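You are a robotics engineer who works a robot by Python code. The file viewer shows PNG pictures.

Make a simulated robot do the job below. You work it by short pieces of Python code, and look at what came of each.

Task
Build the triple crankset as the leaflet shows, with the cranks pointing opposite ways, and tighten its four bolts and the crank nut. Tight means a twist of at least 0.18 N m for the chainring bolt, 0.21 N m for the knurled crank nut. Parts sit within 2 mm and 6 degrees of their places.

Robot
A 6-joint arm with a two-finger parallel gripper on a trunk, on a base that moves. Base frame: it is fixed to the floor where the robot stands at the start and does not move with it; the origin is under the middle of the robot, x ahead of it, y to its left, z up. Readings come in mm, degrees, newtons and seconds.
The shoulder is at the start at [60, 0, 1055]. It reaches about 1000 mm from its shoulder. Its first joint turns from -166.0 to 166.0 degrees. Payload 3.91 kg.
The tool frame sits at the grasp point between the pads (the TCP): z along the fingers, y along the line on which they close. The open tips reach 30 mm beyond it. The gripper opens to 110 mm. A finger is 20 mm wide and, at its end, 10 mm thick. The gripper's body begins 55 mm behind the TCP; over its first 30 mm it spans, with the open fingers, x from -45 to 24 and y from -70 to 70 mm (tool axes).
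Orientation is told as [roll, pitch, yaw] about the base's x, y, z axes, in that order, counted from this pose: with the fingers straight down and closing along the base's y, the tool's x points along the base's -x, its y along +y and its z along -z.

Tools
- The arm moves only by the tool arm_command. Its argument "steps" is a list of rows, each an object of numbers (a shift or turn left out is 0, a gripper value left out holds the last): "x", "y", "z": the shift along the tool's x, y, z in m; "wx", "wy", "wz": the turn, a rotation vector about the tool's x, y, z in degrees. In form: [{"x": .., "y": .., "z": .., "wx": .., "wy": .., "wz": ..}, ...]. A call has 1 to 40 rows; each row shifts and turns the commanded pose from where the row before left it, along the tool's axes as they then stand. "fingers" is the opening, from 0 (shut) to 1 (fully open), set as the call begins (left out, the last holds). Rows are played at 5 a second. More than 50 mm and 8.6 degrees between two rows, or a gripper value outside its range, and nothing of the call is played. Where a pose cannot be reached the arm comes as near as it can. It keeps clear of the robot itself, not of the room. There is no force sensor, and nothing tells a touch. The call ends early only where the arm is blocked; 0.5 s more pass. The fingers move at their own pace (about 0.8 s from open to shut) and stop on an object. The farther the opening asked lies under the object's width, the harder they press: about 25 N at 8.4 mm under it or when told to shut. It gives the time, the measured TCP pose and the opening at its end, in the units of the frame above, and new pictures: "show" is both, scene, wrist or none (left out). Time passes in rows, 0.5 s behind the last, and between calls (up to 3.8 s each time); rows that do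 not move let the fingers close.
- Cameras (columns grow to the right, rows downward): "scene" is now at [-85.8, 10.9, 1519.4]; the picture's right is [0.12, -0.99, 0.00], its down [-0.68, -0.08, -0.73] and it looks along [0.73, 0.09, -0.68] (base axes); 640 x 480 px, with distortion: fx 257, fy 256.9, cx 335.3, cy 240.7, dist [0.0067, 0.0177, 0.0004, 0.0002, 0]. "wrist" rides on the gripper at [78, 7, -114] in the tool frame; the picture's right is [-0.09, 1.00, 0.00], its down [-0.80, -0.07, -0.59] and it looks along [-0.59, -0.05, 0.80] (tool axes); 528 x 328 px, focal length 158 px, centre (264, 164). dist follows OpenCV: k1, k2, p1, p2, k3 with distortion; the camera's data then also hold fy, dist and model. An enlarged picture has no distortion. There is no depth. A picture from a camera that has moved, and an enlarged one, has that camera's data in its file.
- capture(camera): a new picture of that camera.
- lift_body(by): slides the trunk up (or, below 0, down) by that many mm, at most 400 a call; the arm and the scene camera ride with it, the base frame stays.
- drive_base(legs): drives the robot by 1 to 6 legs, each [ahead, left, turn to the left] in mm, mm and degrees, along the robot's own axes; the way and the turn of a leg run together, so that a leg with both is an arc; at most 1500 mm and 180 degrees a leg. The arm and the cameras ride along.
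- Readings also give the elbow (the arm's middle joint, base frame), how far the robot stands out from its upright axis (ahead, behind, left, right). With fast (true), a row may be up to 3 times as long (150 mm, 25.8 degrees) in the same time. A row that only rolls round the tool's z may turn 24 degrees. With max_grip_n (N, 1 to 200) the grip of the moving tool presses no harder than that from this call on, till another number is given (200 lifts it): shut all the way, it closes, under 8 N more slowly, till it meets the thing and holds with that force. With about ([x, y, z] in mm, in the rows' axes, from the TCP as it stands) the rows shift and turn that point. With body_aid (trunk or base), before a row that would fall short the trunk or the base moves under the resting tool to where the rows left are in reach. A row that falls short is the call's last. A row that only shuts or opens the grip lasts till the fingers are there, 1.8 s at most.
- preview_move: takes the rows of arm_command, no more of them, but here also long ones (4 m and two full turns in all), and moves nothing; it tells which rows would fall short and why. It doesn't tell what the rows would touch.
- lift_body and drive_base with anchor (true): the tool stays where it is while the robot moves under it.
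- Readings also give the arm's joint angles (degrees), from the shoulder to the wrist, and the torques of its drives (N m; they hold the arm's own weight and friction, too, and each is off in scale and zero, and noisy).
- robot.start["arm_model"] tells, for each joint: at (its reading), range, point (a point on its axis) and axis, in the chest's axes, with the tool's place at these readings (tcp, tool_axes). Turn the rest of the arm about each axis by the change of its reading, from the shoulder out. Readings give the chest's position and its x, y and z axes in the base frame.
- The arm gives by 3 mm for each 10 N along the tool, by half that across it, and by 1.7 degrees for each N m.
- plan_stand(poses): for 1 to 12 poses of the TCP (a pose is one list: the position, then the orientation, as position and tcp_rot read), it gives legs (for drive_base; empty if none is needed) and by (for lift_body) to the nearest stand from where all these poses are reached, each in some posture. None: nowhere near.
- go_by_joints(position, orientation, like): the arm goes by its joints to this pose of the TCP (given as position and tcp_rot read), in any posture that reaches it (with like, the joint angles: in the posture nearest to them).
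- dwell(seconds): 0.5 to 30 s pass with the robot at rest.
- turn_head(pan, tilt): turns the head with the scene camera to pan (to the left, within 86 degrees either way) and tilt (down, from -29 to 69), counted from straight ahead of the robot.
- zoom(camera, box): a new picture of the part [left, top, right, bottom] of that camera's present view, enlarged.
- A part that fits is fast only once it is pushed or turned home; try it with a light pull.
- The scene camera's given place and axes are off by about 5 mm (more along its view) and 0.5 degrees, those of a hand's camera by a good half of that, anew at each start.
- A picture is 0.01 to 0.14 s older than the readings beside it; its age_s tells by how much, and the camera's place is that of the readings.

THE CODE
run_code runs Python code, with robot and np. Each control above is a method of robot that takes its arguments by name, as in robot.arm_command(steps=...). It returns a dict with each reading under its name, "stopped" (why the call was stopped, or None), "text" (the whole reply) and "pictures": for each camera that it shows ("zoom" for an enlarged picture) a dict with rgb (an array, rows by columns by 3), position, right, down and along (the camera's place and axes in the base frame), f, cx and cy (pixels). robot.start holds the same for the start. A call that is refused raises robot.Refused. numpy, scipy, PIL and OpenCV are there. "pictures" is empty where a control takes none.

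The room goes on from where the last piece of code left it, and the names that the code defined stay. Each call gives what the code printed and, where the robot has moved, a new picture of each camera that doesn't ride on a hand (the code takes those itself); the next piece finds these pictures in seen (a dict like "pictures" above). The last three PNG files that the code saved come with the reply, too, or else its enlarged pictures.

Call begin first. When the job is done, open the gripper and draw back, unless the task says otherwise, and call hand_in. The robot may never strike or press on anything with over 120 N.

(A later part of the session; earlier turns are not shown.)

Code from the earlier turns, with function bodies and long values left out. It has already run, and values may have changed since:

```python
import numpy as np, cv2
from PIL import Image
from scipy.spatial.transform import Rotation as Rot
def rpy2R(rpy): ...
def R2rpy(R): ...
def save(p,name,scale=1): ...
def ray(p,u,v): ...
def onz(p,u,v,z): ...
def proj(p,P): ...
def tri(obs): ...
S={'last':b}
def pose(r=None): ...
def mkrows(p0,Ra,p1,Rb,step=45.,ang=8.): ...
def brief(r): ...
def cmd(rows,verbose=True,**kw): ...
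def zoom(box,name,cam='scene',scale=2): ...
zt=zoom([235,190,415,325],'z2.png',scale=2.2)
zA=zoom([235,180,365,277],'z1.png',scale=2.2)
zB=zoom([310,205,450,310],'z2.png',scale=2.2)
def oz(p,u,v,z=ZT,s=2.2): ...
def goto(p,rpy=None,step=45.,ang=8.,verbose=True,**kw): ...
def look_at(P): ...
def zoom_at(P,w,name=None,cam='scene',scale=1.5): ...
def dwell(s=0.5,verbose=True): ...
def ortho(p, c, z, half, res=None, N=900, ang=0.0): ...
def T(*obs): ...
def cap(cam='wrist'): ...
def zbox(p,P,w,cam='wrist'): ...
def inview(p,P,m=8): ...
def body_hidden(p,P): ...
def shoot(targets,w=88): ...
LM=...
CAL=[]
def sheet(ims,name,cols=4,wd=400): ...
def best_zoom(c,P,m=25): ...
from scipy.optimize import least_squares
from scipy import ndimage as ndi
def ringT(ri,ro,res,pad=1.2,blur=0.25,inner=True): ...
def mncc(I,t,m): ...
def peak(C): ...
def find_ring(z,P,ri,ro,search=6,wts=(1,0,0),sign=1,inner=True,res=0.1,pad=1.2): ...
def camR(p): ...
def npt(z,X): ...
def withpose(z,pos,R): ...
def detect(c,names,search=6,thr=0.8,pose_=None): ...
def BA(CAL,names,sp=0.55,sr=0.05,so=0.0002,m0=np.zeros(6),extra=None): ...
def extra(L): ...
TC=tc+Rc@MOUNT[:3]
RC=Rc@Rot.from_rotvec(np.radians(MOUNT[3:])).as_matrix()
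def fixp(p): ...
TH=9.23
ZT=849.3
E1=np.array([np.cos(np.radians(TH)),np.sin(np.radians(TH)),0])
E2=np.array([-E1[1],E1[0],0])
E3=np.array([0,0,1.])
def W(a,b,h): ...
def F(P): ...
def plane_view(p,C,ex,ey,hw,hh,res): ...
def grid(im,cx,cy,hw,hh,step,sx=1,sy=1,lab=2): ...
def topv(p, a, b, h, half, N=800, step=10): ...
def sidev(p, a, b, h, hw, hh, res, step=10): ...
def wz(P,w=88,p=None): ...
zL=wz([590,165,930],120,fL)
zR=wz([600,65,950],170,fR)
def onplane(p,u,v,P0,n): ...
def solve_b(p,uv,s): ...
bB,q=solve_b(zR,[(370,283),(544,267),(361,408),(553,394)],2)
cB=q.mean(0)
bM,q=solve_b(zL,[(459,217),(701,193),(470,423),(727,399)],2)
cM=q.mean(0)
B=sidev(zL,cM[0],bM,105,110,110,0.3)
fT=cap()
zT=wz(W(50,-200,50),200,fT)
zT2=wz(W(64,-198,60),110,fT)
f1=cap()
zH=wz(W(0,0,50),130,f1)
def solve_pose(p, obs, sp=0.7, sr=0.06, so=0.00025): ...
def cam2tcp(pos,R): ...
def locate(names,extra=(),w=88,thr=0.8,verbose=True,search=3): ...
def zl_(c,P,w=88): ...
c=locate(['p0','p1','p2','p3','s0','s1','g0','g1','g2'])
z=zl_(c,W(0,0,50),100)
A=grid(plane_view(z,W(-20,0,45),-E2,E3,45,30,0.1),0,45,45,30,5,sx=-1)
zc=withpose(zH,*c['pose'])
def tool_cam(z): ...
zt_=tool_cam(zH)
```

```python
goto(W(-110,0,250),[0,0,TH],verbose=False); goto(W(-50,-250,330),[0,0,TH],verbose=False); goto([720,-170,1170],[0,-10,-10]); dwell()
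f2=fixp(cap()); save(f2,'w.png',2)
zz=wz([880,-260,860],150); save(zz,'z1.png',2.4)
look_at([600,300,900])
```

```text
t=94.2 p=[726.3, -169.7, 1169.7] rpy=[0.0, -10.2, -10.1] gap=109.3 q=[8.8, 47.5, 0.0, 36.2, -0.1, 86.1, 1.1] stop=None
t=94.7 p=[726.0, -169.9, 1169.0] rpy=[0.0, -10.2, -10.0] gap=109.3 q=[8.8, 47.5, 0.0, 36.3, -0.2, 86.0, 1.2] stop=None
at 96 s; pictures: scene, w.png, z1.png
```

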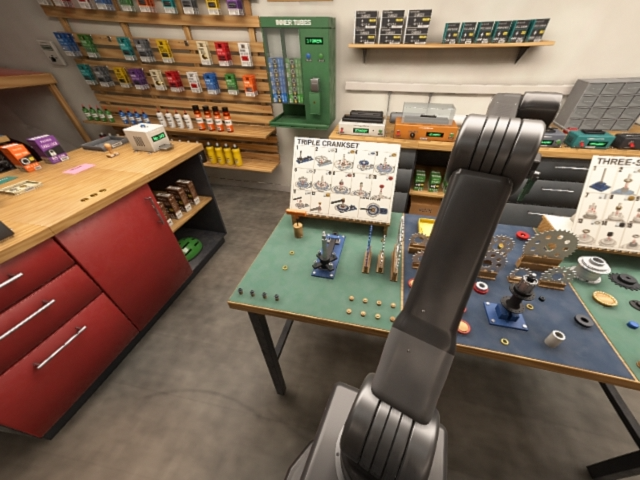

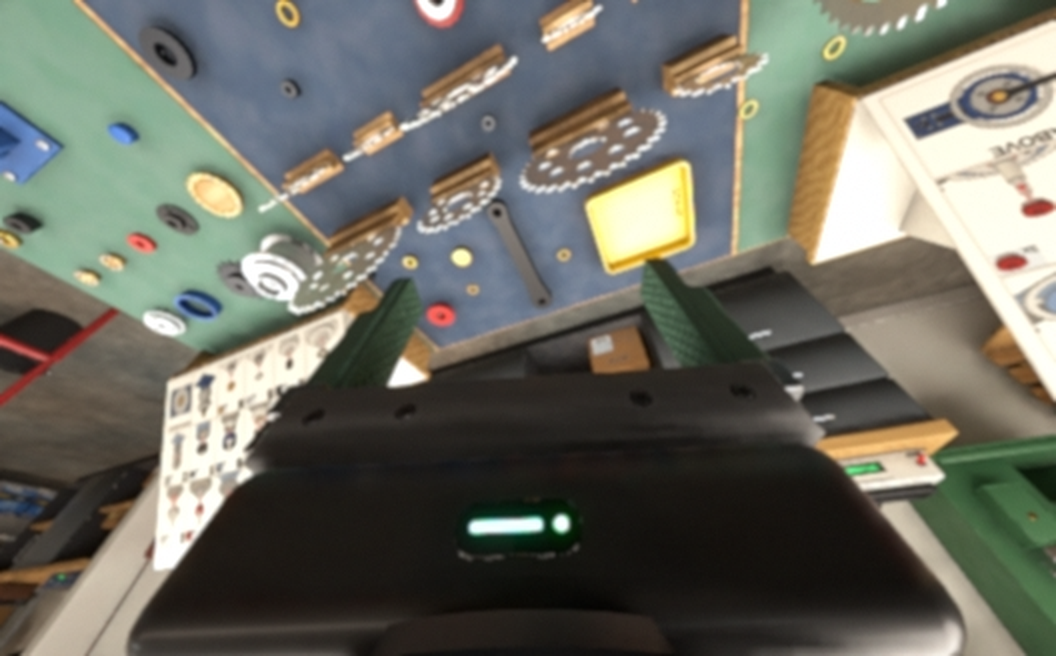

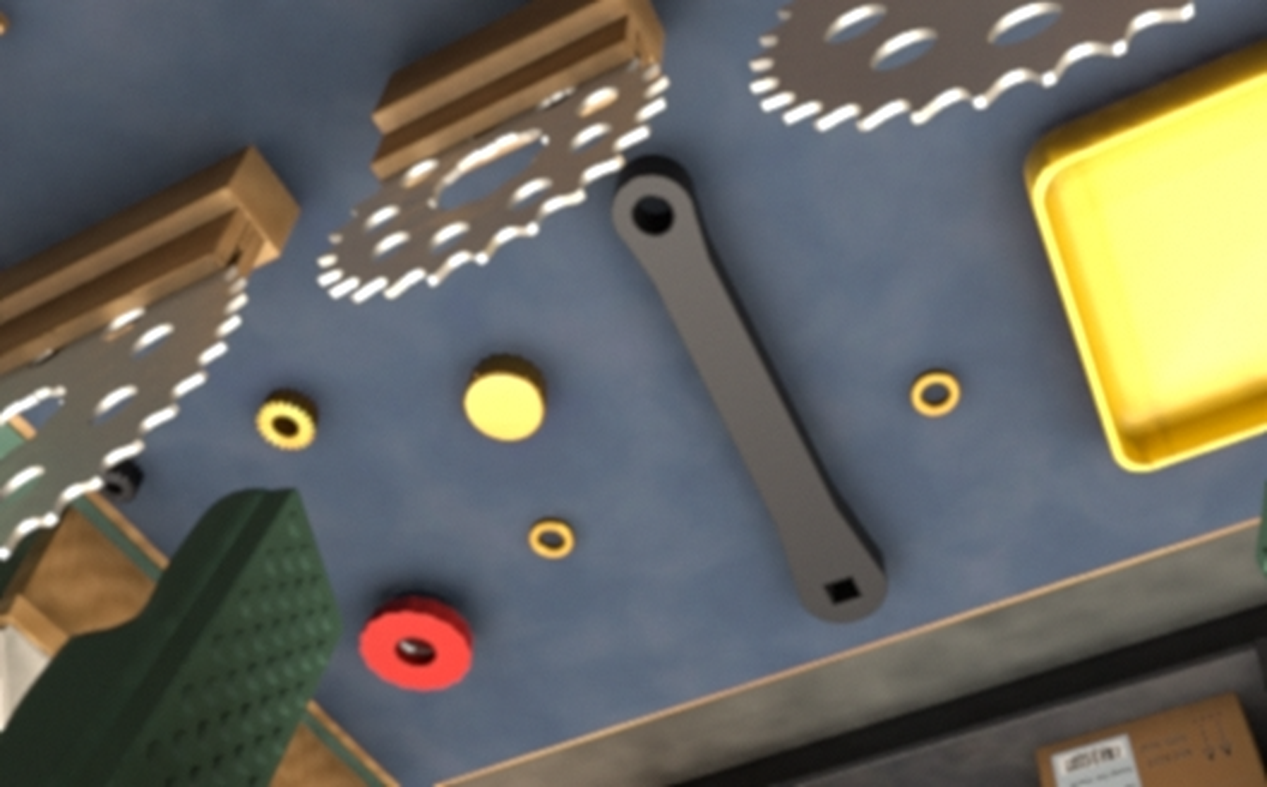

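```python
def fz(p,u,v,h,s): return F(onz(p,u/s,v/s,ZT+h))
PARTS={'s6':fz(zz,935,393,4,2.4),'s7':fz(zz,551,538,4,2.4),'nut':fz(zz,504,404,15,2.4),'cupB':fz(zz,416,650,20,2.4),'crank_sq':fz(zz,842,590,14,2.4),'crank_eye':fz(zz,653,214,14,2.4),
 's2':fz(f2,834,47,4,2),'s3':fz(f2,750,109,4,2),'s4':fz(f2,287,13,4,2),'s5':fz(zB,570,724,4,2.2),'cupA':fz(zA,1108,675,20,2.2),'sleeve':fz(zB,832,580,0,2.2),'s0':F(LM['s0']),'s1':F(LM['s1'])}
for k,v in PARTS.items(): print(k,v)
print('bolts',[fz(zt,u,v,0,2.2) for u,v in [(85,710),(175,728),(268,745),(363,765)]],'key',fz(zt,531,270,0,2.2))
print('table corner',fz(c['full'],0,0,0,1) if 0 else '',F(onz(fixp(CAL[5]['full']),(511-396)*528/396,(358-246)*528/396,ZT)))
goto([600,0,1250],[0,0,0],verbose=False); goto([420,380,1250],[0,0,0],verbose=False,fingers=0.15); goto([330,480,1330],[0,-90,-35]); dwell()
sc=look_at([330,480,1330])
```

```text
s6 [ 317.74 -516.22    4.  ]
s7 [ 318.14 -675.09    4.  ]
nut [ 252.13 -653.02   15.  ]
cupB [ 335.13 -746.87   20.  ]
crank_sq [ 382.74 -578.88   14.  ]
crank_eye [ 212.42 -573.66   14.  ]
s2 [ 201.95 -196.2     4.  ]
s3 [ 225.51 -268.84    4.  ]
s4 [ -29.   -660.41    4.  ]
s5 [-179.17 -546.58    4.  ]
cupA [   3.54 -521.81   20.  ]
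sleeve [-156.31 -666.12    0.  ]
s0 [-27.4  143.49   3.96]
s1 [ 53.44 146.6    3.96]
bolts [array([-176.18,  243.61,    0.  ]), array([-176.55,  202.14,    0.  ]), array([-176.14,  160.34,    0.  ]), array([-177. ,  117.8,    0. ])] key [152.79 153.19   0.  ]
table corner  [-208.67  300.96    0.  ]
t=102.8 p=[326.1, 484.0, 1329.2] rpy=[61.9, -89.4, -96.7] gap=16.8 q=[-81.5, 42.4, 0.0, 61.8, -82.7, 115.2, 106.6] stop=None
t=103.3 p=[326.2, 484.1, 1330.0] rpy=[70.5, -89.4, -105.1] gap=16.8 q=[-81.5, 42.6, 0.0, 61.8, -82.8, 115.3, 106.6] stop=None
at 105 s; pictures: scene
```

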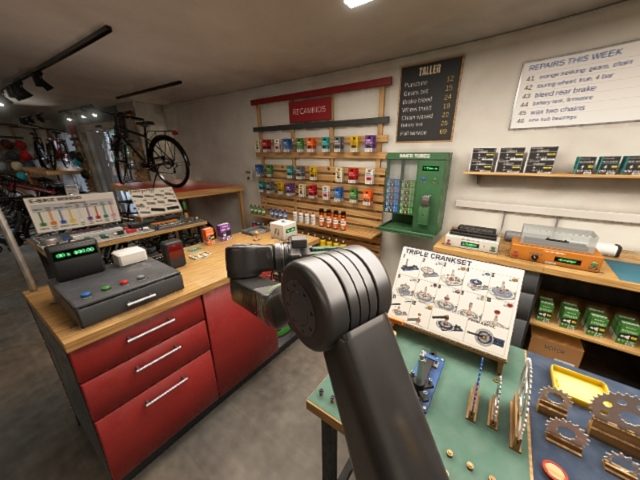

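```python
goto([330,340,1600],[0,-90,-40]); dwell()
P_,R_=pose(); sc=look_at(P_-R_[:,2]*80); P_,R_=pose()
g1=zoom_at(P_-R_[:,2]*90,240)
A=grid(plane_view(g1,P_-R_[:,2]*100,R_[:,2],-R_[:,0],150,110,0.3),-100,0,150,110,10,sy=-1)
Image.fromarray(A).save('z1.png')
r=cmd([{'wz':-22.5}]*4); dwell(); P_,R_=pose()
g2=zoom_at(P_-R_[:,2]*90,240)
B=grid(plane_view(g2,P_-R_[:,2]*100,R_[:,2],R_[:,1],150,110,0.3),-100,0,150,110,10)
Image.fromarray(B).save('z2.png')
```

```text
clock: 106.0
position: [329.2, 457.8, 1375.3]
tcp_rot: [-3.2, -89.7, -31.6]
finger_gap: 16.8
joint angles: [-80.5, 37.6, 0.0, 62.4, -84.9, 114.8, 101.3]
joint torques: [-0.4, -19.63, 0.62, -8.96, -1.15, 0.12, -0.05]
elbow: [97.9, 217.9, 1424.1]
out of reach, approached as far as the arm can: row 2 (row 2: joint 5 at its end (1 is at the shoulder); short by 33.0 mm and 1.0 degrees)
joints allow a turn about the tool's z of: [70.0, -270.0]
trunk travel left (down, up): [-470.0, 70.0]
robot x, y, heading: [2.1, 0.3, 0.2]
stands out: [365.0, 280.0, 630.0, 280.0]
chest position: [0.1, 2.1, 1054.5]
chest axes: [[1.0, 0.0, 0.0001], [0.0, 1.0, -0.0018], [-0.0001, 0.0018, 1.0]]
head pan, tilt: [43.6, 18.9]
t=106.0 p=[329.2, 457.8, 1375.3] rpy=[-3.2, -89.7, -31.6] gap=16.8 q=[-80.5, 37.6, 0.0, 62.4, -84.9, 114.8, 101.3] stop=None
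t=106.5 p=[329.1, 458.1, 1375.2] rpy=[-4.3, -89.8, -30.6] gap=16.8 q=[-80.6, 37.6, 0.0, 62.4, -84.9, 114.8, 101.3] stop=None
t=109.0 p=[329.8, 456.7, 1378.2] rpy=[-89.9, 0.2, 55.0] gap=16.8 q=[-80.4, 37.6, 0.0, 62.2, -85.2, 114.9, 10.9] stop=None
t=109.5 p=[329.7, 456.7, 1378.3] rpy=[-89.9, 0.1, 55.0] gap=16.8 q=[-80.4, 37.6, 0.0, 62.2, -85.3, 114.9, 11.0] stop=None
at 109 s; pictures: scene, z1.png, z2.png
```

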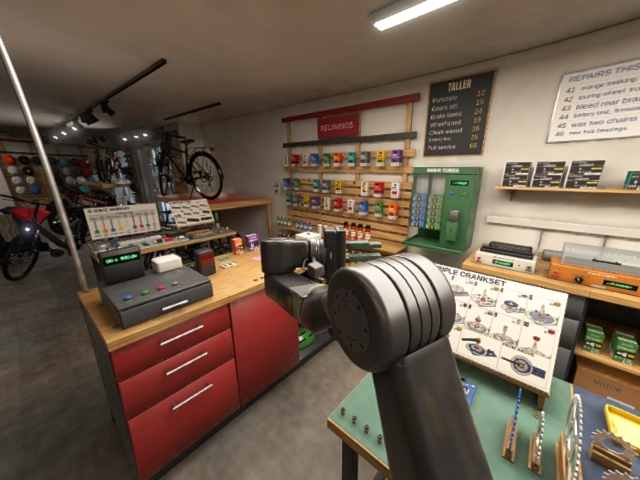

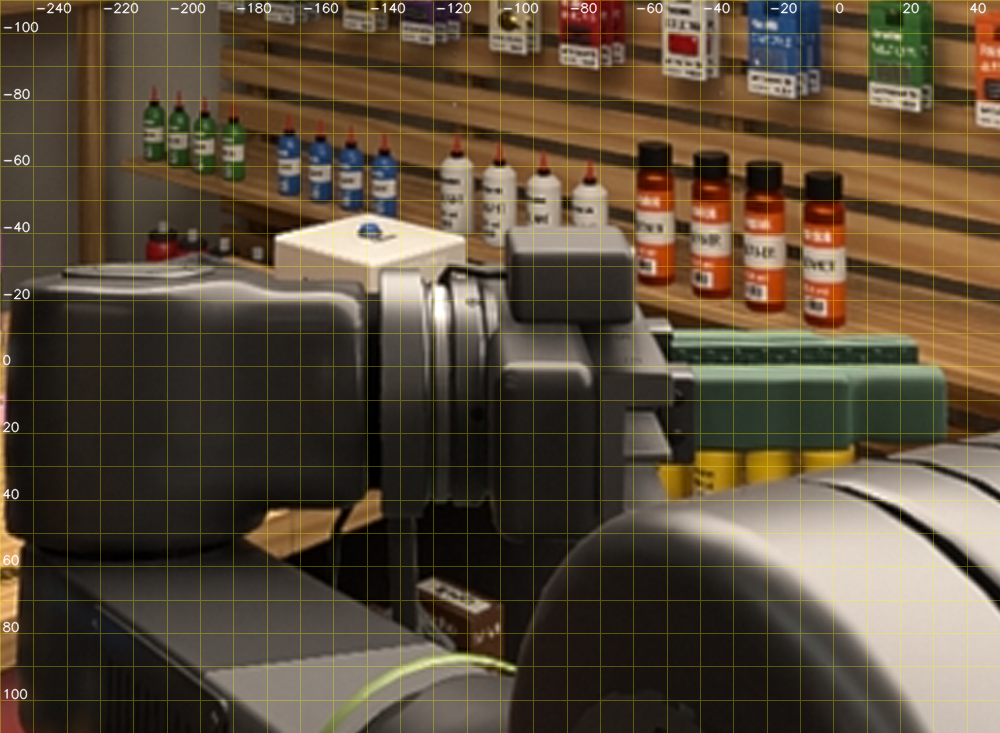

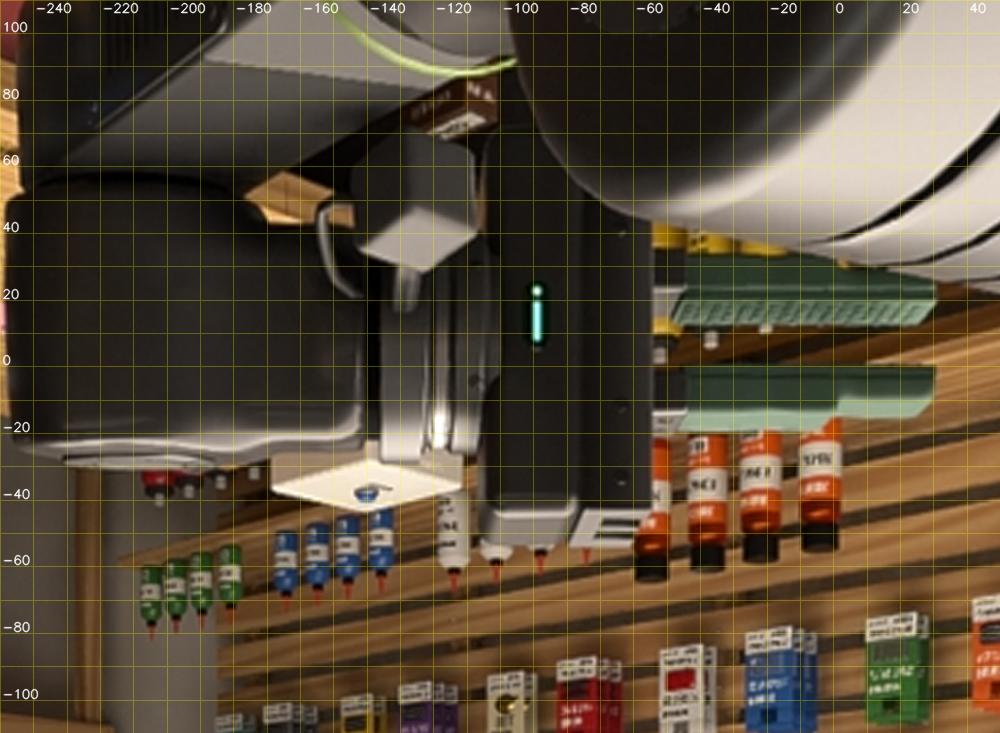

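```python
goto([400,400,1250],[0,-30,0],verbose=False); goto(W(-30,0,260),[0,0,TH+90],fingers=1.0); dwell()
def step(d,rot=None,wait=0.5,about=None,n=1,**kw):
    # shift d in fixture axes (mm), turn rot (deg, fixture axes)
    _,R=pose(); M=np.stack([E1,E2,E3],1); t=R.T@(M@np.array(d,float))/1000/n
    w=R.T@(M@np.array(rot if rot is not None else [0,0,0.],float))/n
    rows=[dict(x=float(t[0]),y=float(t[1]),z=float(t[2]),wx=float(w[0]),wy=float(w[1]),wz=float(w[2]))]*n
    if about is not None: kw['about']=[float(v) for v in about]
    r=cmd(rows,verbose=False,**kw)
    if r['stopped'] or 'out of reach' in r['text']: print(r['text'])
    if wait: r=dwell(wait,False)
    return r
goto(W(0,80,200),[0,30,TH+90]); dwell(1)
def qloc(names=('p0','p1','p2','p3')):
    c=locate(list(names),verbose=False); return c
c=qloc(); save(c['full'],'w.png',2); P0=F(c['P']); print(P0,list(c['obs']),c['sd'])
tot=np.zeros(3)
for d in [[.4,0,0]]*4+[[-.4,0,0]]*5+[[0,.4,0]]*4+[[0,-.4,0]]*5+[[0,0,.4]]*3+[[0,0,-.4]]*4:
    step(d); tot+=d; c=qloc(); print(tot,F(c['P'])-P0,'read',F(S['last']['position'])-P0,R2rpy(c['R']))
```

```text
t=115.8 p=[488.9, 298.4, 1107.7] rpy=[0.0, -0.4, 99.4] gap=109.6 q=[-41.8, 30.9, 0.0, 73.1, 0.4, 75.7, -57.7] stop=None
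t=116.3 p=[488.9, 298.4, 1107.7] rpy=[0.0, -0.4, 99.4] gap=109.6 q=[-41.8, 30.9, 0.0, 73.1, 0.4, 75.7, -57.6] stop=None
t=117.8 p=[502.3, 379.8, 1050.0] rpy=[-0.2, 30.1, 99.2] gap=109.6 q=[-54.0, 51.1, 0.0, 56.7, -21.1, 93.9, -42.6] stop=None
t=118.8 p=[502.0, 380.3, 1049.6] rpy=[-0.1, 30.1, 99.2] gap=109.6 q=[-54.0, 51.1, 0.0, 56.8, -21.0, 93.9, -42.6] stop=None
[ -1.89  80.7  199.18] ['p0', 'p1', 'p2', 'p3'] [0.28 0.29 0.3  0.06 0.06 0.04]
[0.4 0.  0. ] [ 0.94 -0.93  0.82] read [ 1.76 -2.27  0.62] [-0.24 30.01 99.18]
[0.8 0.  0. ] [ 1.27 -0.7   0.86] read [ 2.1  -2.02  0.72] [-0.24 30.01 99.19]
[1.2 0.  0. ] [ 2.29 -1.03  1.62] read [ 2.25 -2.35  1.02] [-0.26 30.11 99.14]
[1.6 0.  0. ] [ 2.28 -1.04  1.6 ] read [ 2.25 -2.35  0.92] [-0.26 30.11 99.13]
[1.2 0.  0. ] [ 2.27 -1.03  1.61] read [ 2.25 -2.35  1.02] [-0.26 30.11 99.14]
[0.8 0.  0. ] [ 2.28 -1.04  1.6 ] read [ 2.25 -2.35  0.92] [-0.26 30.11 99.13]
[0.4 0.  0. ] [ 1.31 -0.59  0.64] read [ 0.95 -1.02  0.02] [-0.16 30.14 99.24]
[0. 0. 0.] [ 0.73 -1.44  1.92] read [ 1.41 -2.52  2.02] [-0.13 30.04 99.27]
[-0.4  0.   0. ] [-0.42 -0.73  1.64] read [ 0.11 -1.8   2.72] [-0.16 30.18 99.26]
[-0.4  0.4  0. ] [-0.4  -0.74  1.63] read [ 0.11 -1.8   2.72] [-0.16 30.18 99.26]
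[-0.4  0.8  0. ] [0.81 0.35 0.98] read [ 0.55 -1.57  1.32] [-0.03 30.15 99.25]
[-0.4  1.2  0. ] [0.8  0.37 1.03] read [ 0.55 -1.57  1.42] [-0.03 30.14 99.25]
[-0.4  1.6  0. ] [0.79 0.37 1.03] read [ 0.55 -1.57  1.42] [-0.03 30.14 99.25]
[-0.4  1.2  0. ] [ 0.36 -0.02  1.11] read [ 0.62 -1.17  0.42] [-0.03 30.14 99.26]
[-0.4  0.8  0. ] [ 0.36 -0.02  1.1 ] read [ 0.62 -1.17  0.42] [-0.03 30.14 99.26]
[-0.4  0.4  0. ] [ 0.38 -0.03  1.1 ] read [ 0.62 -1.17  0.42] [-0.03 30.14 99.26]
[-0.4  0.   0. ] [ 0.36 -0.02  1.1 ] read [ 0.62 -1.17  0.42] [-0.03 30.14 99.26]
[-0.4 -0.4  0. ] [-0.04 -1.15  1.28] read [ 0.82 -2.42  3.02] [-0.28 30.15 99.19]
[-0.4 -0.4  0.4] [-0.03 -1.13  1.29] read [ 0.84 -2.32  3.02] [-0.28 30.15 99.19]
[-0.4 -0.4  0.8] [ 0.49 -0.34  1.84] read [ 0.28 -2.03  1.82] [-0.17 30.2  99.2 ]
[-0.4 -0.4  1.2] [ 0.02 -0.72  1.91] read [ 0.72 -1.8   2.42] [-0.17 30.2  99.2 ]
[-0.4 -0.4  0.8] [ 0.04 -0.73  1.91] read [ 0.72 -1.8   2.42] [-0.17 30.2  99.2 ]
[-0.4 -0.4  0.4] [-0.19  0.17  1.08] read [-0.32 -0.11  0.62] [-0.11 30.14 99.25]
[-0.4 -0.4  0. ] [ 0.63 -0.22  1.06] read [ 1.56 -1.63  0.82] [-0.18 30.2  99.23]
[-0.4 -0.4 -0.4] [ 0.59 -0.2   1.09] read [ 1.56 -1.63  0.82] [-0.18 30.2  99.23]
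at 141 s; pictures: scene, w.png
```

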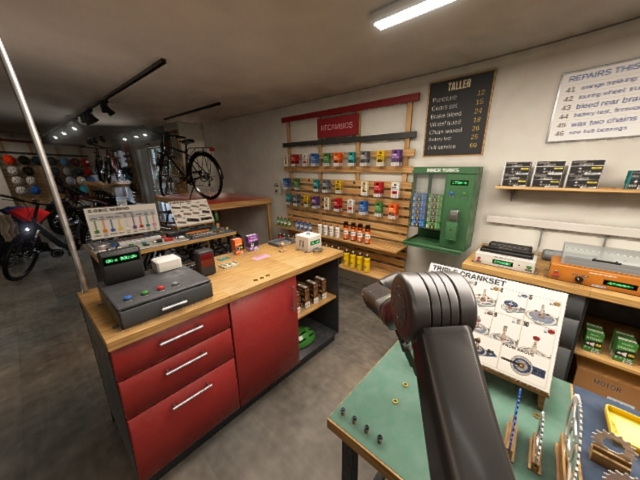

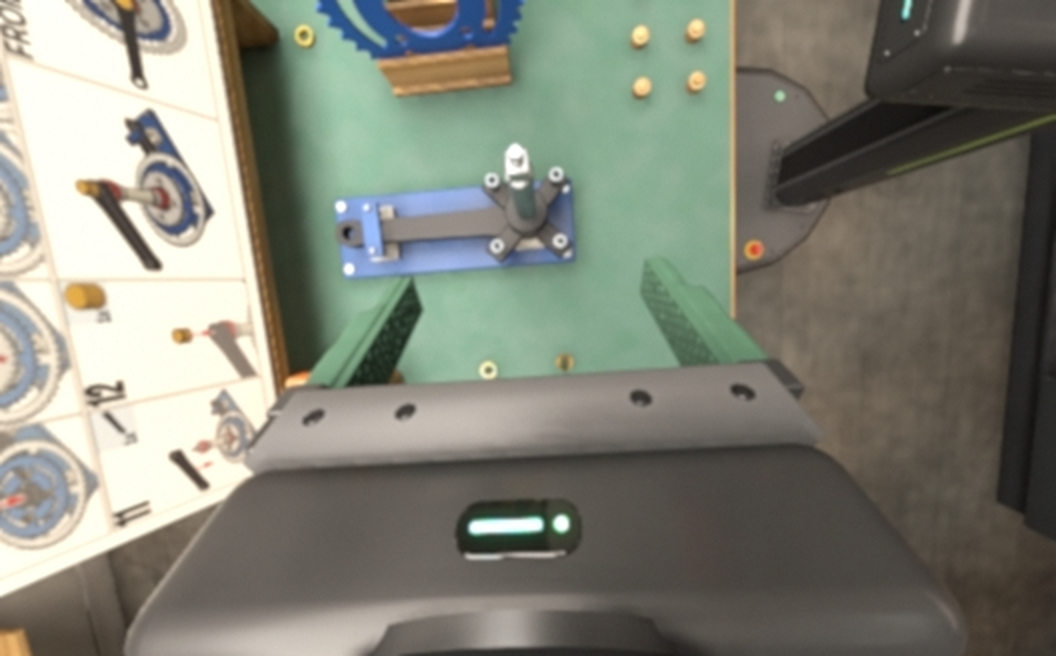

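```python
def lift(by):
    r=robot.lift_body(by=float(by)); S['last']=r
    if r['stopped']: print(r['text'])
    return r
c=qloc(); P0=F(c['P']); tot=0
for d in [1,1,3,10,-1,-1,-3,-5,-5,-0.5,0.5]:
    t0=S['last']['clock']; r=lift(d); tot+=d; c=qloc(); print(tot,F(c['P'])-P0,R2rpy(c['R']),r['trunk travel left (down, up)'],round(r['clock']-t0,1))
```

```text
1 [-0.13 -0.41  1.14] [-0.14 30.17 99.2 ] [-471.0, 69.0] 0.8
2 [-0.03 -0.16  2.52] [-0.32 30.09 99.16] [-472.0, 68.0] 0.6
5 [-0.12 -0.72  4.38] [-0.15 30.09 99.21] [-475.0, 65.0] 0.7
15 [-0.   -0.55 14.27] [-0.15 30.18 99.22] [-485.0, 55.0] 0.7
14 [ 0.35 -0.27 13.75] [-0.18 30.16 99.2 ] [-484.0, 56.0] 0.6
13 [ 0.07 -0.68 12.55] [-0.13 30.17 99.26] [-483.0, 57.0] 0.5
10 [ 0.33 -0.53 10.19] [-0.18 30.11 99.25] [-480.0, 60.0] 0.8
5 [ 0.62 -0.27  5.06] [-0.17 30.17 99.2 ] [-475.0, 65.0] 0.7
0 [ 0.66 -0.26  0.  ] [-0.2  30.19 99.19] [-470.0, 70.0] 0.7
-0.5 [ 0.6  -0.33 -0.35] [-0.18 30.2  99.2 ] [-469.0, 71.0] 0.4
0.0 [ 0.59 -0.33 -0.33] [-0.18 30.2  99.2 ] [-470.0, 70.0] 0.5
at 148 s; pictures: scene, 447_zoom.png, 450_zoom.png, 451_zoom.png
```

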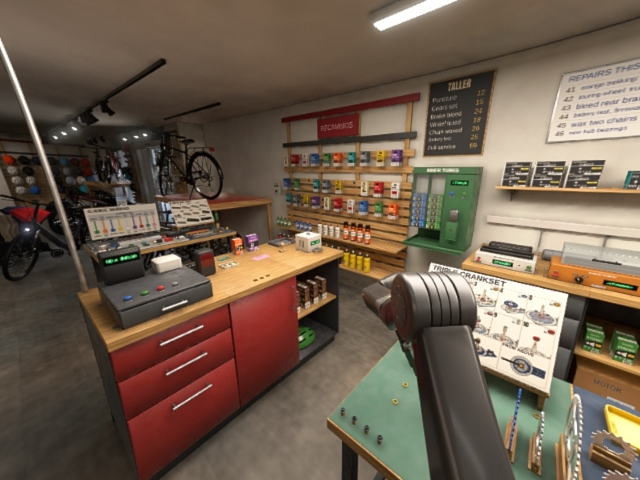

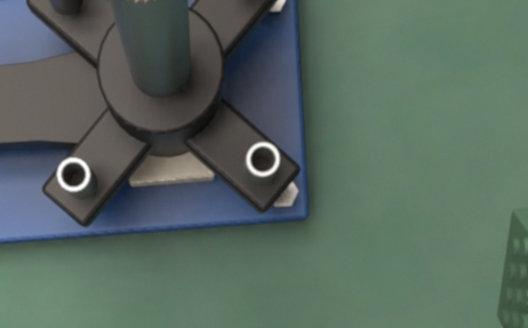

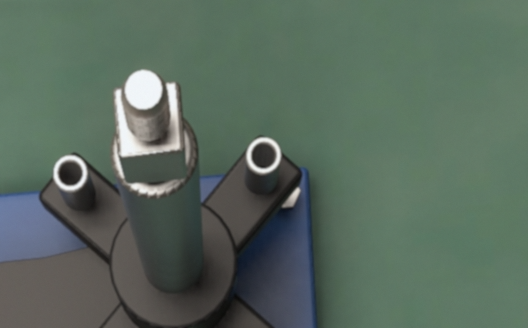

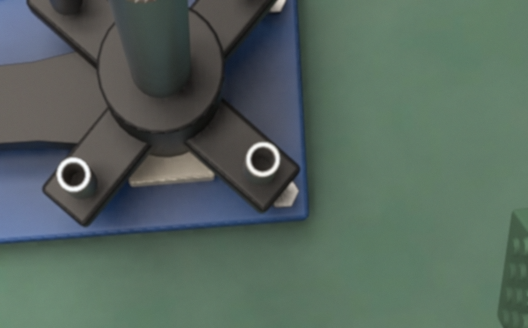

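```python
def Rf(pitch,yaw,roll=0): return rpy2R([roll,pitch,TH+yaw])
def at(Pf,R,off=(0,0,0)):  # TCP (base) that puts tool point off at fixture point Pf
    return W(*Pf)-R@np.array(off,float)
goto(W(0,60,330),Rf(0,90),verbose=False)
goto(W(64,-340,340),Rf(-45,90),fingers=0.96)
Rg=Rf(-45,90); OFFB=(-3,0,23.5); cBig=np.array([64.5,-247.1,103.4])
goto(at(cBig,Rg,OFFB)-90*Rg[:,2],Rg); dwell()
c=locate(['g0','g1','g2','g3','g4','g5','g6','g7'])
save(c['full'],'w.png',2)
z=zl_(c,W(*cBig),130)
Image.fromarray(sidev(z,64.5,-248.9,103.4,70,60,0.14,step=10)).save('z1.png')
look_at(W(*cBig))
```

```text
t=152.4 p=[634.6, -25.0, 1192.0] rpy=[0.5, -44.7, 99.0] gap=105.6 q=[11.3, 42.3, 0.0, 43.6, 43.7, 107.5, -101.8] stop=None
t=153.7 p=[633.2, -9.0, 1031.3] rpy=[-0.4, -45.2, 99.1] gap=105.6 q=[9.9, 49.4, 0.0, 57.8, 42.3, 90.3, -115.5] stop=None
t=154.2 p=[632.8, -9.2, 1031.4] rpy=[-0.3, -45.1, 99.0] gap=105.6 q=[9.9, 49.3, 0.0, 57.9, 42.2, 90.3, -115.4] stop=None
loc ['g2', 'g3', 'g7'] corr [ 0.88 -0.7  -1.06 -0.03 -0.03 -0.01] sd [0.42 0.39 0.43] maxres 1.3 TCP F [  64.5  -326.84  183.22] rpy [ -0.37 -45.1   99.03]
at 156 s; pictures: scene, w.png, z1.png
```

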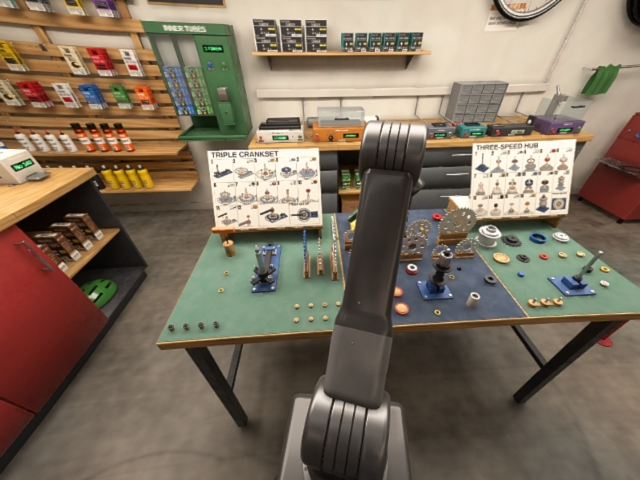

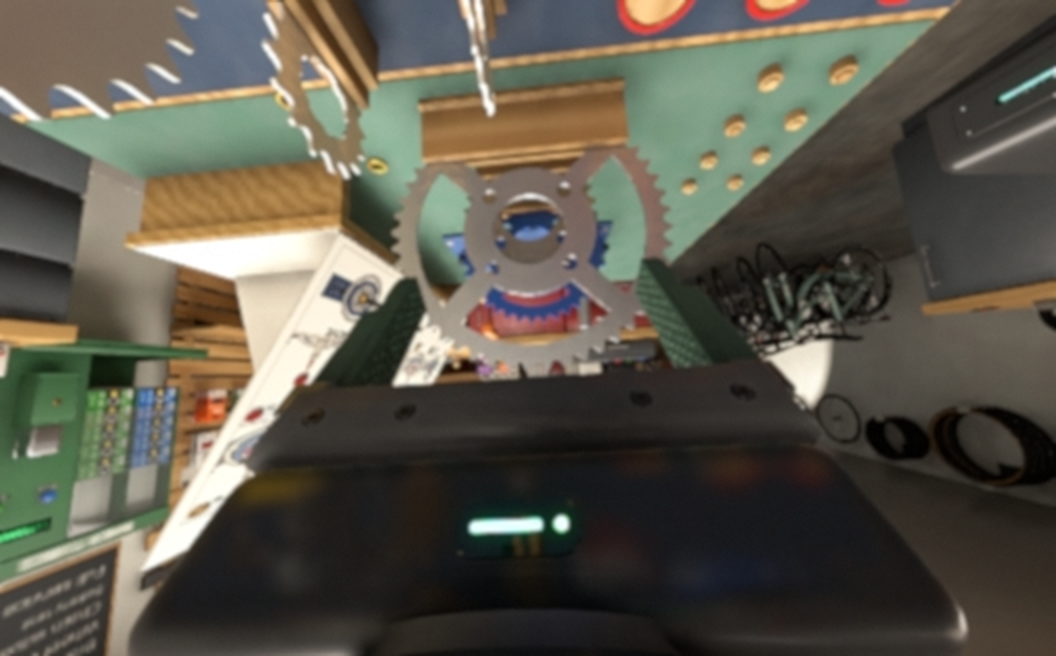

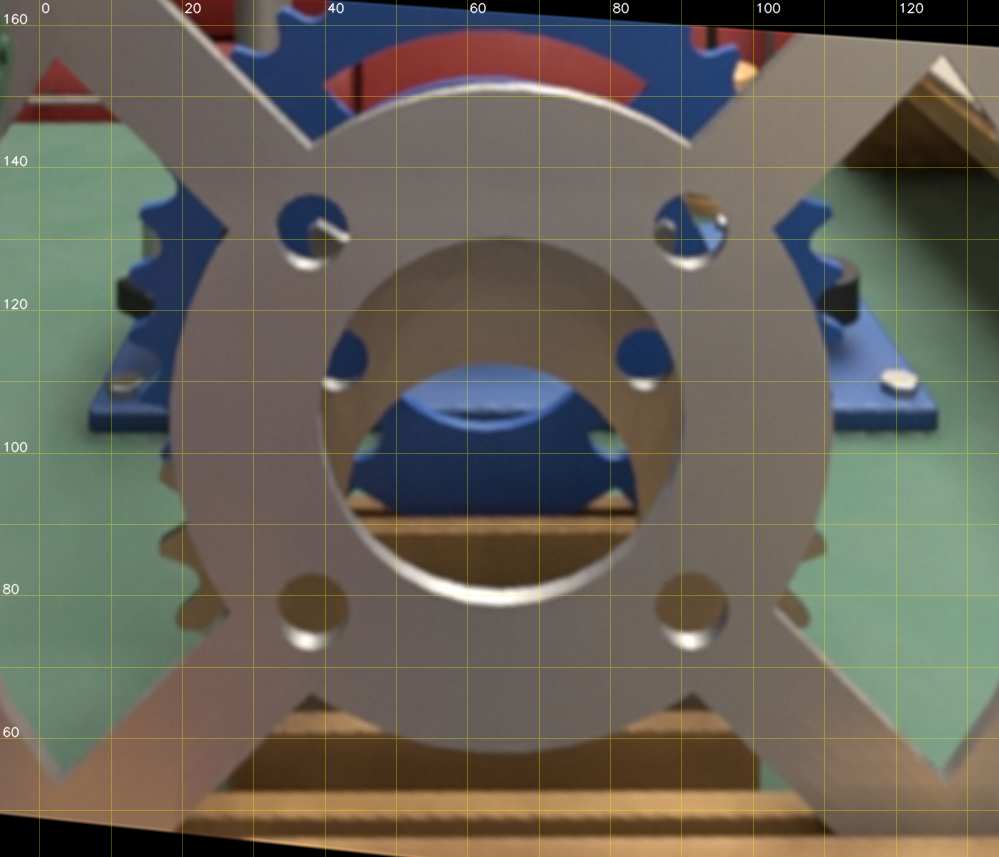

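```python
def sample(p,P):
    uv=proj(p,P.reshape(-1,3)).astype(np.float32); H,Wd=p['rgb'].shape[:2]
    ok=(uv[:,0]>2)&(uv[:,0]<Wd-2)&(uv[:,1]>2)&(uv[:,1]<H-2)
    im=p['rgb'].astype(np.float32)
    v=np.stack([ndi.map_coordinates(im[...,k],[uv[:,1]-.5,uv[:,0]-.5],order=1,mode='nearest') for k in range(3)],-1)
    return v.reshape(P.shape[:-1]+(3,)),ok.reshape(P.shape[:-1])
def edge_pts(zs,C,ex,ey,r,side,w,angs,gmin=14,first=0.55):
    # side=+1: uniform face lies outside the circle. returns list of (pic,3D pt,angle)
    out=[]; ds=0.05; s=np.arange(w+0.6,-w-0.6,-ds)*side
    a=np.radians(angs); D=np.cos(a)[:,None]*ex+np.sin(a)[:,None]*ey; Tn=-np.sin(a)[:,None]*ex+np.cos(a)[:,None]*ey
    done=np.zeros(len(a),bool)
    for z in zs:
        v=0; ok=True
        for t in (-0.25,0,0.25):
            P=np.array(C)+D[:,None,:]*(r+s)[None,:,None]+t*Tn[:,None,:]; vv,o=sample(z,P); v=v+vv/3; ok=ok&o.all(1)
        g=np.linalg.norm(ndi.gaussian_filter1d(v,0.12/ds,axis=1,order=1),axis=2)/ds
        for i in np.where(ok&~done)[0]:
            gi=g[i]; n0=int(0.6/ds); seg=gi[n0:-n0]; mx=seg.max()
            if mx<gmin: continue
            for j in range(n0,len(gi)-n0):
                if gi[j]>=gi[j-1] and gi[j]>gi[j+1] and gi[j]>max(gmin,first*mx):
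                    dj=0.5*(gi[j-1]-gi[j+1])/(gi[j-1]-2*gi[j]+gi[j+1]); rr=r+s[j]-side*ds*dj
                    out.append((z,np.array(C)+D[i]*rr,angs[i],gi[j])); done[i]=True; break
    return out
def fit_part(zs,C,R,circles,ws=(2.5,1.0,0.6),free_r=False,sp=(5,5,5),sr=(3,3,3),gmin=14,so=0.12,verbose=True):
    # circles: (x,y,z,r,side,angles) in part frame; returns C,R
    C0=np.array(C,float); Ri=np.array(R); x=np.zeros(6+len(circles)); rad0=np.array([c[3] for c in circles],float)
    for w in ws:
        Rr=Ri@Rot.from_rotvec(np.radians(x[3:6])).as_matrix(); Cc=C0+Ri@x[:3]; Oo=[];Dd=[];K=[];pts=[]
        for k,cc in enumerate(circles):
            for z,P,a,g in edge_pts(zs,Cc+Rr@np.array(cc[:3]),Rr[:,0],Rr[:,1],rad0[k]+x[6+k],cc[4],w,np.array(cc[5],float),gmin):
                o=np.array(z['position']); Oo.append(o); Dd.append(P-o); K.append(k); pts.append(P)
        Oo=np.array(Oo);Dd=np.array(Dd);K=np.array(K); cen=np.array([c[:3] for c in circles],float)[K]
        def res(x):
            Rr=Ri@Rot.from_rotvec(np.radians(x[3:6])).as_matrix(); Cc=C0+Ri@x[:3]
            o=(Oo-Cc)@Rr-cen; d=Dd@Rr; q=o[:,:2]-d[:,:2]*(o[:,2]/d[:,2])[:,None]
            return np.linalg.norm(q,axis=1)-(rad0+x[6:])[K]
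        def f(x): return np.concatenate([res(x)/max(so,w*0.15),x[:3]/np.array(sp),x[3:6]/np.array(sr),x[6:]/(free_r if free_r else 1e-3)])
        s=least_squares(f,x,loss='cauchy',f_scale=1.0); x=s.x
    e=res(x); inl=np.abs(e)<0.3
    Rr=Ri@Rot.from_rotvec(np.radians(x[3:6])).as_matrix(); Cc=C0+Ri@x[:3]
    sd=np.sqrt(np.diag(np.linalg.pinv(s.jac.T@s.jac)))
    if verbose: print('fit n',len(e),'inl',inl.sum(),'rms %.2f'%np.sqrt(np.mean(e[inl]**2)),'dx',x[:6],'sd',sd[:6],('r '+str(rad0+x[6:])) if free_r else '')
    S['fit']=dict(pts=np.array(pts),inl=inl,rad=rad0+x[6:],sd=sd,n=int(inl.sum()))
    return Cc,Rr
def draw(z,C,R,circles,scale=2,pts=True,col=(255,0,255),im=None):
    if im is None: im=cv2.resize(z['rgb'],None,fx=scale,fy=scale,interpolation=cv2.INTER_CUBIC)
    for cc in circles:
        a=np.radians(np.arange(0,360,6 if cc[3]>10 else 15)); P=np.array(C)+(np.array(cc[:3])+np.stack([np.cos(a),np.sin(a),0*a],1)*cc[3])@R.T
        for u,v in proj(z,P)*scale-0.5: cv2.circle(im,(int(u*16),int(v*16)),18,col,-1,cv2.LINE_AA,4)
    if pts and 'fit' in S:
        for (u,v),i in zip(proj(z,S['fit']['pts'])*scale-0.5,S['fit']['inl']):
            if not i: cv2.circle(im,(int(u*16),int(v*16)),16,(255,0,0),-1,cv2.LINE_AA,4)
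    return im
hb=38/np.sqrt(2); A12=list(range(0,360,10)); A4=list(range(0,360,4))
ARC=[a+k*90 for k in range(4) for a in range(-28,29,4)]
def ringmodel(rh=5.3,rc=26,rd=47,disc=True):
    m=[(sx*hb,sy*hb,0,rh,1,A12) for sx in(-1,1) for sy in (-1,1)]+[(0,0,0,rc,1,A4)]
    return m+([(0,0,0,rd,-1,ARC)] if disc else [])
RB=np.stack([E1,E3,-E2],1)
C_,R_=fit_part([z],W(64.7,-245.5,103.3),RB,ringmodel(),free_r=0.5)
print(F(C_)); Image.fromarray(draw(z,C_,R_,ringmodel())).save('z1.png')
```

```text
fit n 277 inl 266 rms 0.10 dx [ 0.08 -0.06  0.86 -0.09  0.03  0.13] sd [0.02 0.07 0.15 0.09 0.1  0.04] r [ 5.28  5.23  5.3   5.28 25.92 46.95]
[  64.78 -246.36  103.24]
at 156 s; pictures: z1.png
```

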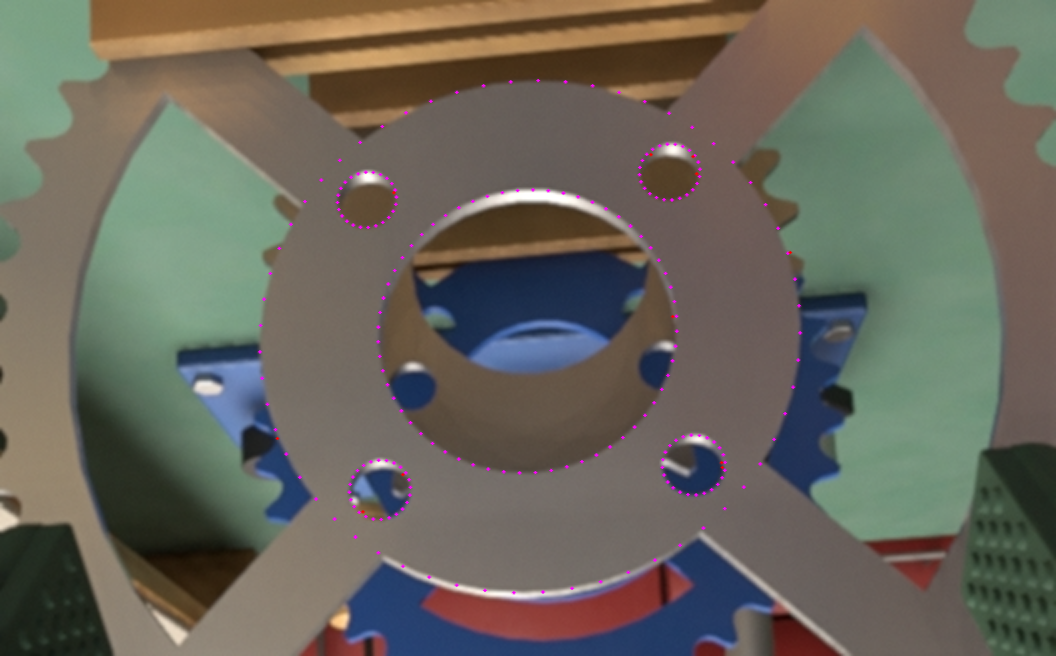

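```python
def rel(P1,R1,P0,Ra,step=45.,ang=8.,wait=0.5,**kw):
    # move by the difference between a wanted pose (P1,R1) and a measured one (P0,Ra)
    rows=mkrows(np.array(P0,float),Ra,np.array(P1,float),R1,step,ang)
    r=cmd(rows,verbose=False,**kw)
    if r['stopped'] or 'out of reach' in r['text']: print(r['text'])
    if wait: r=dwell(wait,False)
    return r
def toolpics(pts,w=88):
    # zooms expressed in the tool frame
    p=tool_cam(cap()); zs=[]
    for P in pts:
        if any(inview(z,P,60) for z in zs): continue
        zs.append(tool_cam(zbox(p,P,w)))
    return p,zs
def ring_in_tool(Ct,Rt,model,w=100,**kw):
    pts=[Ct+Rt@np.array([sx*hb,sy*hb,0]) for sx in(-1,1) for sy in (-1,1)]
    p,zs=toolpics(pts,w); zs.append(tool_cam(zbox(p,Ct,190)))
    C,R=fit_part(zs,Ct,Rt,model,**kw); return C,R,zs,p
MB=ringmodel()
CBw,RBw=C_,R_
faceB=np.array([64.8,-246.4,103.25]); midB=faceB+[0,1.8,0]
Pg=at(midB,Rg,OFFB)
rel(Pg-30*Rg[:,2],Rg,c['P'],c['R'],step=25)
for it in range(3):
    P_,Rr=pose(); Ct,Rt,zs,p=ring_in_tool(Rr.T@(CBw-P_),Rr.T@RBw,MB)
    Rm=RBw@Rt.T; Pm=CBw-Rm@Ct; print('err tool',Rg.T@(Pm-Pg),R2rpy(Rm))
    if it==0: rel(Pg-12*Rg[:,2],Rg,Pm,Rm,step=15)
    if it==1: rel(Pg,Rg,Pm,Rm,step=6)
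Image.fromarray(draw(zs[-1],Ct,Rt,MB)).save('z1.png'); print('ring face centre in tool',Ct)
```

```text
fit n 292 inl 273 rms 0.09 dx [ 0.42  0.11  0.1   0.01 -0.03  0.03] sd [0.02 0.03 0.07 0.1  0.11 0.03] 
err tool [  1.65   0.81 -29.16] [ -0.35 -45.09  99.5 ]
fit n 292 inl 267 rms 0.08 dx [-0.35 -0.78  0.56  0.01  0.   -0.07] sd [0.02 0.02 0.07 0.1  0.12 0.03] 
err tool [ -1.52   2.99 -11.81] [  0.4  -45.09  98.97]
fit n 275 inl 263 rms 0.08 dx [-0.36  0.38 -0.71 -0.05 -0.2  -0.01] sd [0.02 0.02 0.07 0.11 0.11 0.03] 
err tool [ 1.04 -1.99  0.56] [ -0.11 -44.75  99.41]
ring face centre in tool [-2.89  2.   21.69]
at 160 s; pictures: scene, z1.png
```

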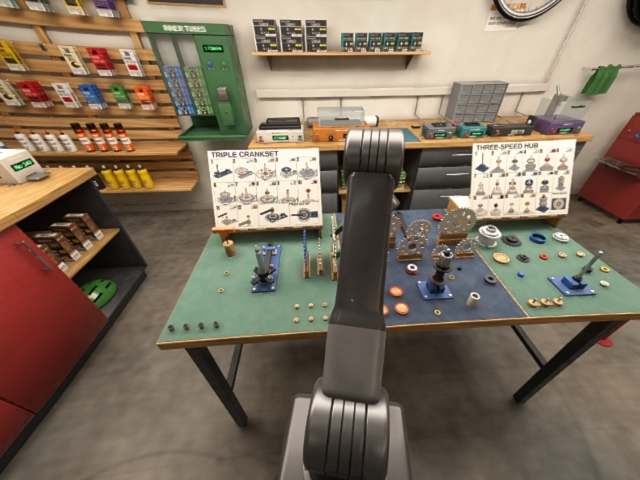

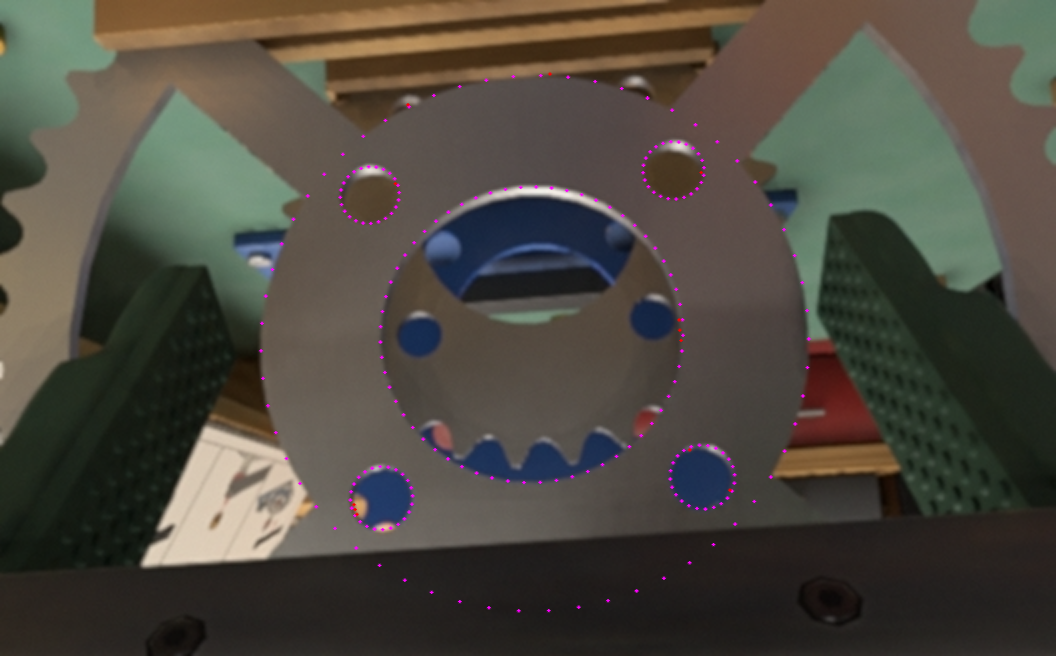

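```python
def resync(P=None,R=None,var=1.5):
    if P is None: P,R=pose()
    S['cmd']=[np.array(P,float),np.array(R),var]
def sync(P,R,mv=1.0):
    p,Ra,v=S['cmd']; k=v/(v+mv)
    S['cmd']=[p+k*(np.array(P)-p),Ra@Rot.from_rotvec(k*Rot.from_matrix(Ra.T@R).as_rotvec()).as_matrix(),v*(1-k)+0.02]
def cmd(rows,verbose=False,**kw):
    r=robot.arm_command(steps=rows,**kw); S['last']=r
    p,R,v=S['cmd']; ab=np.array(kw.get('about',[0,0,0]),float); p0=p.copy(); Ra=R.copy()
    for w in rows:
        t=np.array([w.get('x',0),w.get('y',0),w.get('z',0)])*1000; dR=Rot.from_rotvec(np.radians([w.get('wx',0),w.get('wy',0),w.get('wz',0)])).as_matrix()
        p=p+R@(t+ab-dR@ab); R=R@dR
    S['cmd']=[p,R,v+np.linalg.norm(p-p0)*0.001+np.degrees(Rot.from_matrix(Ra.T@R).magnitude())*0.003]
    S['bad']=bool(r['stopped']) or 'out of reach' in r['text'] or 'blocked' in r['text']
    if S['bad']: print('!!',r['stopped'],[l for l in r['text'].split('\n') if 'reach' in l or 'block' in l],brief(r)); resync()
    if verbose: print(brief(r))
    return r
def lift(by):
    r=robot.lift_body(by=float(by)); S['last']=r; S['cmd'][0]=S['cmd'][0]+[0,0,by]
    if r['stopped']: print(r['text']); resync()
    return r
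def goto(p,R=None,step=45.,ang=8.,verbose=False,wait=0.5,free=True,**kw):
    p0,Ra,_=S['cmd']
    Rb=Ra if R is None else (rpy2R(R) if np.ndim(R)==1 else R)
    rows=mkrows(p0,Ra,np.array(p,float),Rb,step,ang)
    for i in range(0,len(rows),40):
        r=cmd(rows[i:i+40],**kw)
        if S['bad']: raise RuntimeError('move fell short')
    if wait:
        r=dwell(wait,False)
        if free: sync(*pose(),mv=3.0)
    if verbose: print(brief(r))
    return r
def grip(mm,force=None,n=1):
    kw={} if force is None else dict(max_grip_n=float(force))
    r=cmd([{'x':0.0}]*n,fingers=float(np.clip(mm/110,0,1)),**kw); r=dwell(0.5,False); return r['finger_gap']
resync(Pg+Rg@np.array([0.5,-1.0,0.2]),Rg,var=0.8)
for it in range(5):
    goto(Pg,Rg,free=False)
    P_,Rr=pose(); Ct,Rt,zs,p=ring_in_tool(Rr.T@(CBw-P_),Rr.T@RBw,MB,verbose=False)
    Rm=RBw@Rt.T; Pm=CBw-Rm@Ct; e=Rg.T@(Pm-Pg); print('err tool',e,R2rpy(Rm)); sync(Pm,Rm)
    if abs(e[1])<0.6 and np.abs(e).max()<1.2: break
print(grip(98)); print(grip(0,10)); print(grip(0,200))
Ct,Rt,zs,p=ring_in_tool(Ct,Rt,MB); print(Ct,Rt[:,2])
Image.fromarray(draw(zs[-1],Ct,Rt,MB)).save('z1.png'); print(S['last']['joint torques'])
```

```text
err tool [ 1.03 -2.01  0.57] [ -0.1  -44.76  99.45]
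err tool [ 0.93 -0.26  0.18] [ -0.17 -44.73  99.35]
97.5
93.7
93.4
fit n 274 inl 255 rms 0.08 dx [0.2  0.46 0.6  0.09 0.01 0.11] sd [0.02 0.02 0.07 0.11 0.12 0.03] 
[-2.69  0.1  21.32] [ 0.71 -0.   -0.7 ]
[-0.31, -24.42, 0.71, -7.79, 0.14, 0.4, -0.05]
at 167 s; pictures: scene, z1.png
```

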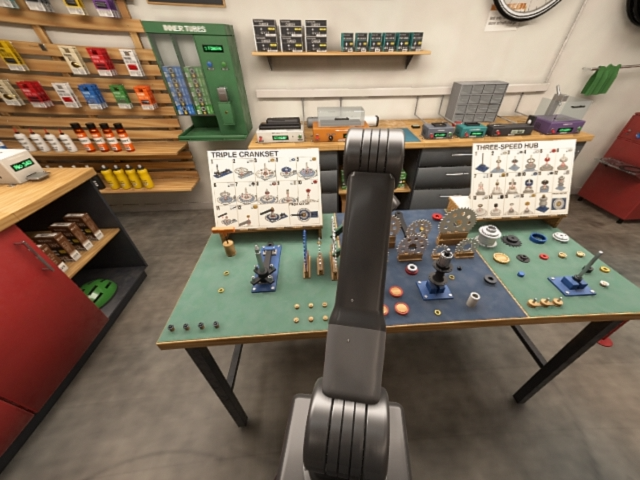

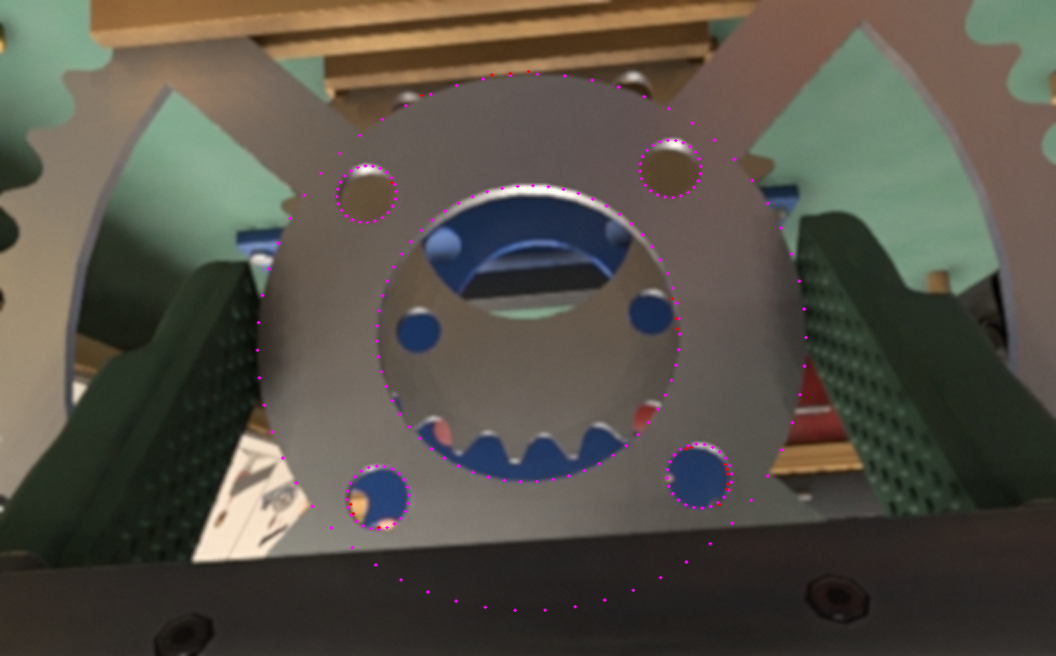

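```python
def chk(model,**kw):
    global Ct,Rt,zs,p
    Ct,Rt,zs,p=ring_in_tool(Ct,Rt,model,verbose=False,**kw)
    print('in tool',Ct,'tilt %.2f'%np.degrees(np.arctan2(Rt[0,2],-Rt[2,2])),'side %.2f'%np.degrees(np.arcsin(Rt[1,2])),'spin %.2f'%np.degrees(np.arctan2(Rt[1,1],abs(Rt[1,0]))),'n',S['fit']['n'],'gap',S['last']['finger_gap'])
lift(5); chk(MB); lift(20); chk(MB); lift(40); chk(MB)
save(p,'w.png',2)
```

```text
in tool [-2.67  0.1  21.31] tilt 45.38 side 0.00 spin 0.14 n 257 gap 93.4
in tool [-2.71  0.11 21.37] tilt 45.51 side 0.02 spin 0.14 n 251 gap 93.4
in tool [-2.65  0.13 21.3 ] tilt 45.73 side 0.09 spin 0.14 n 248 gap 93.4
at 169 s; pictures: scene, w.png
```

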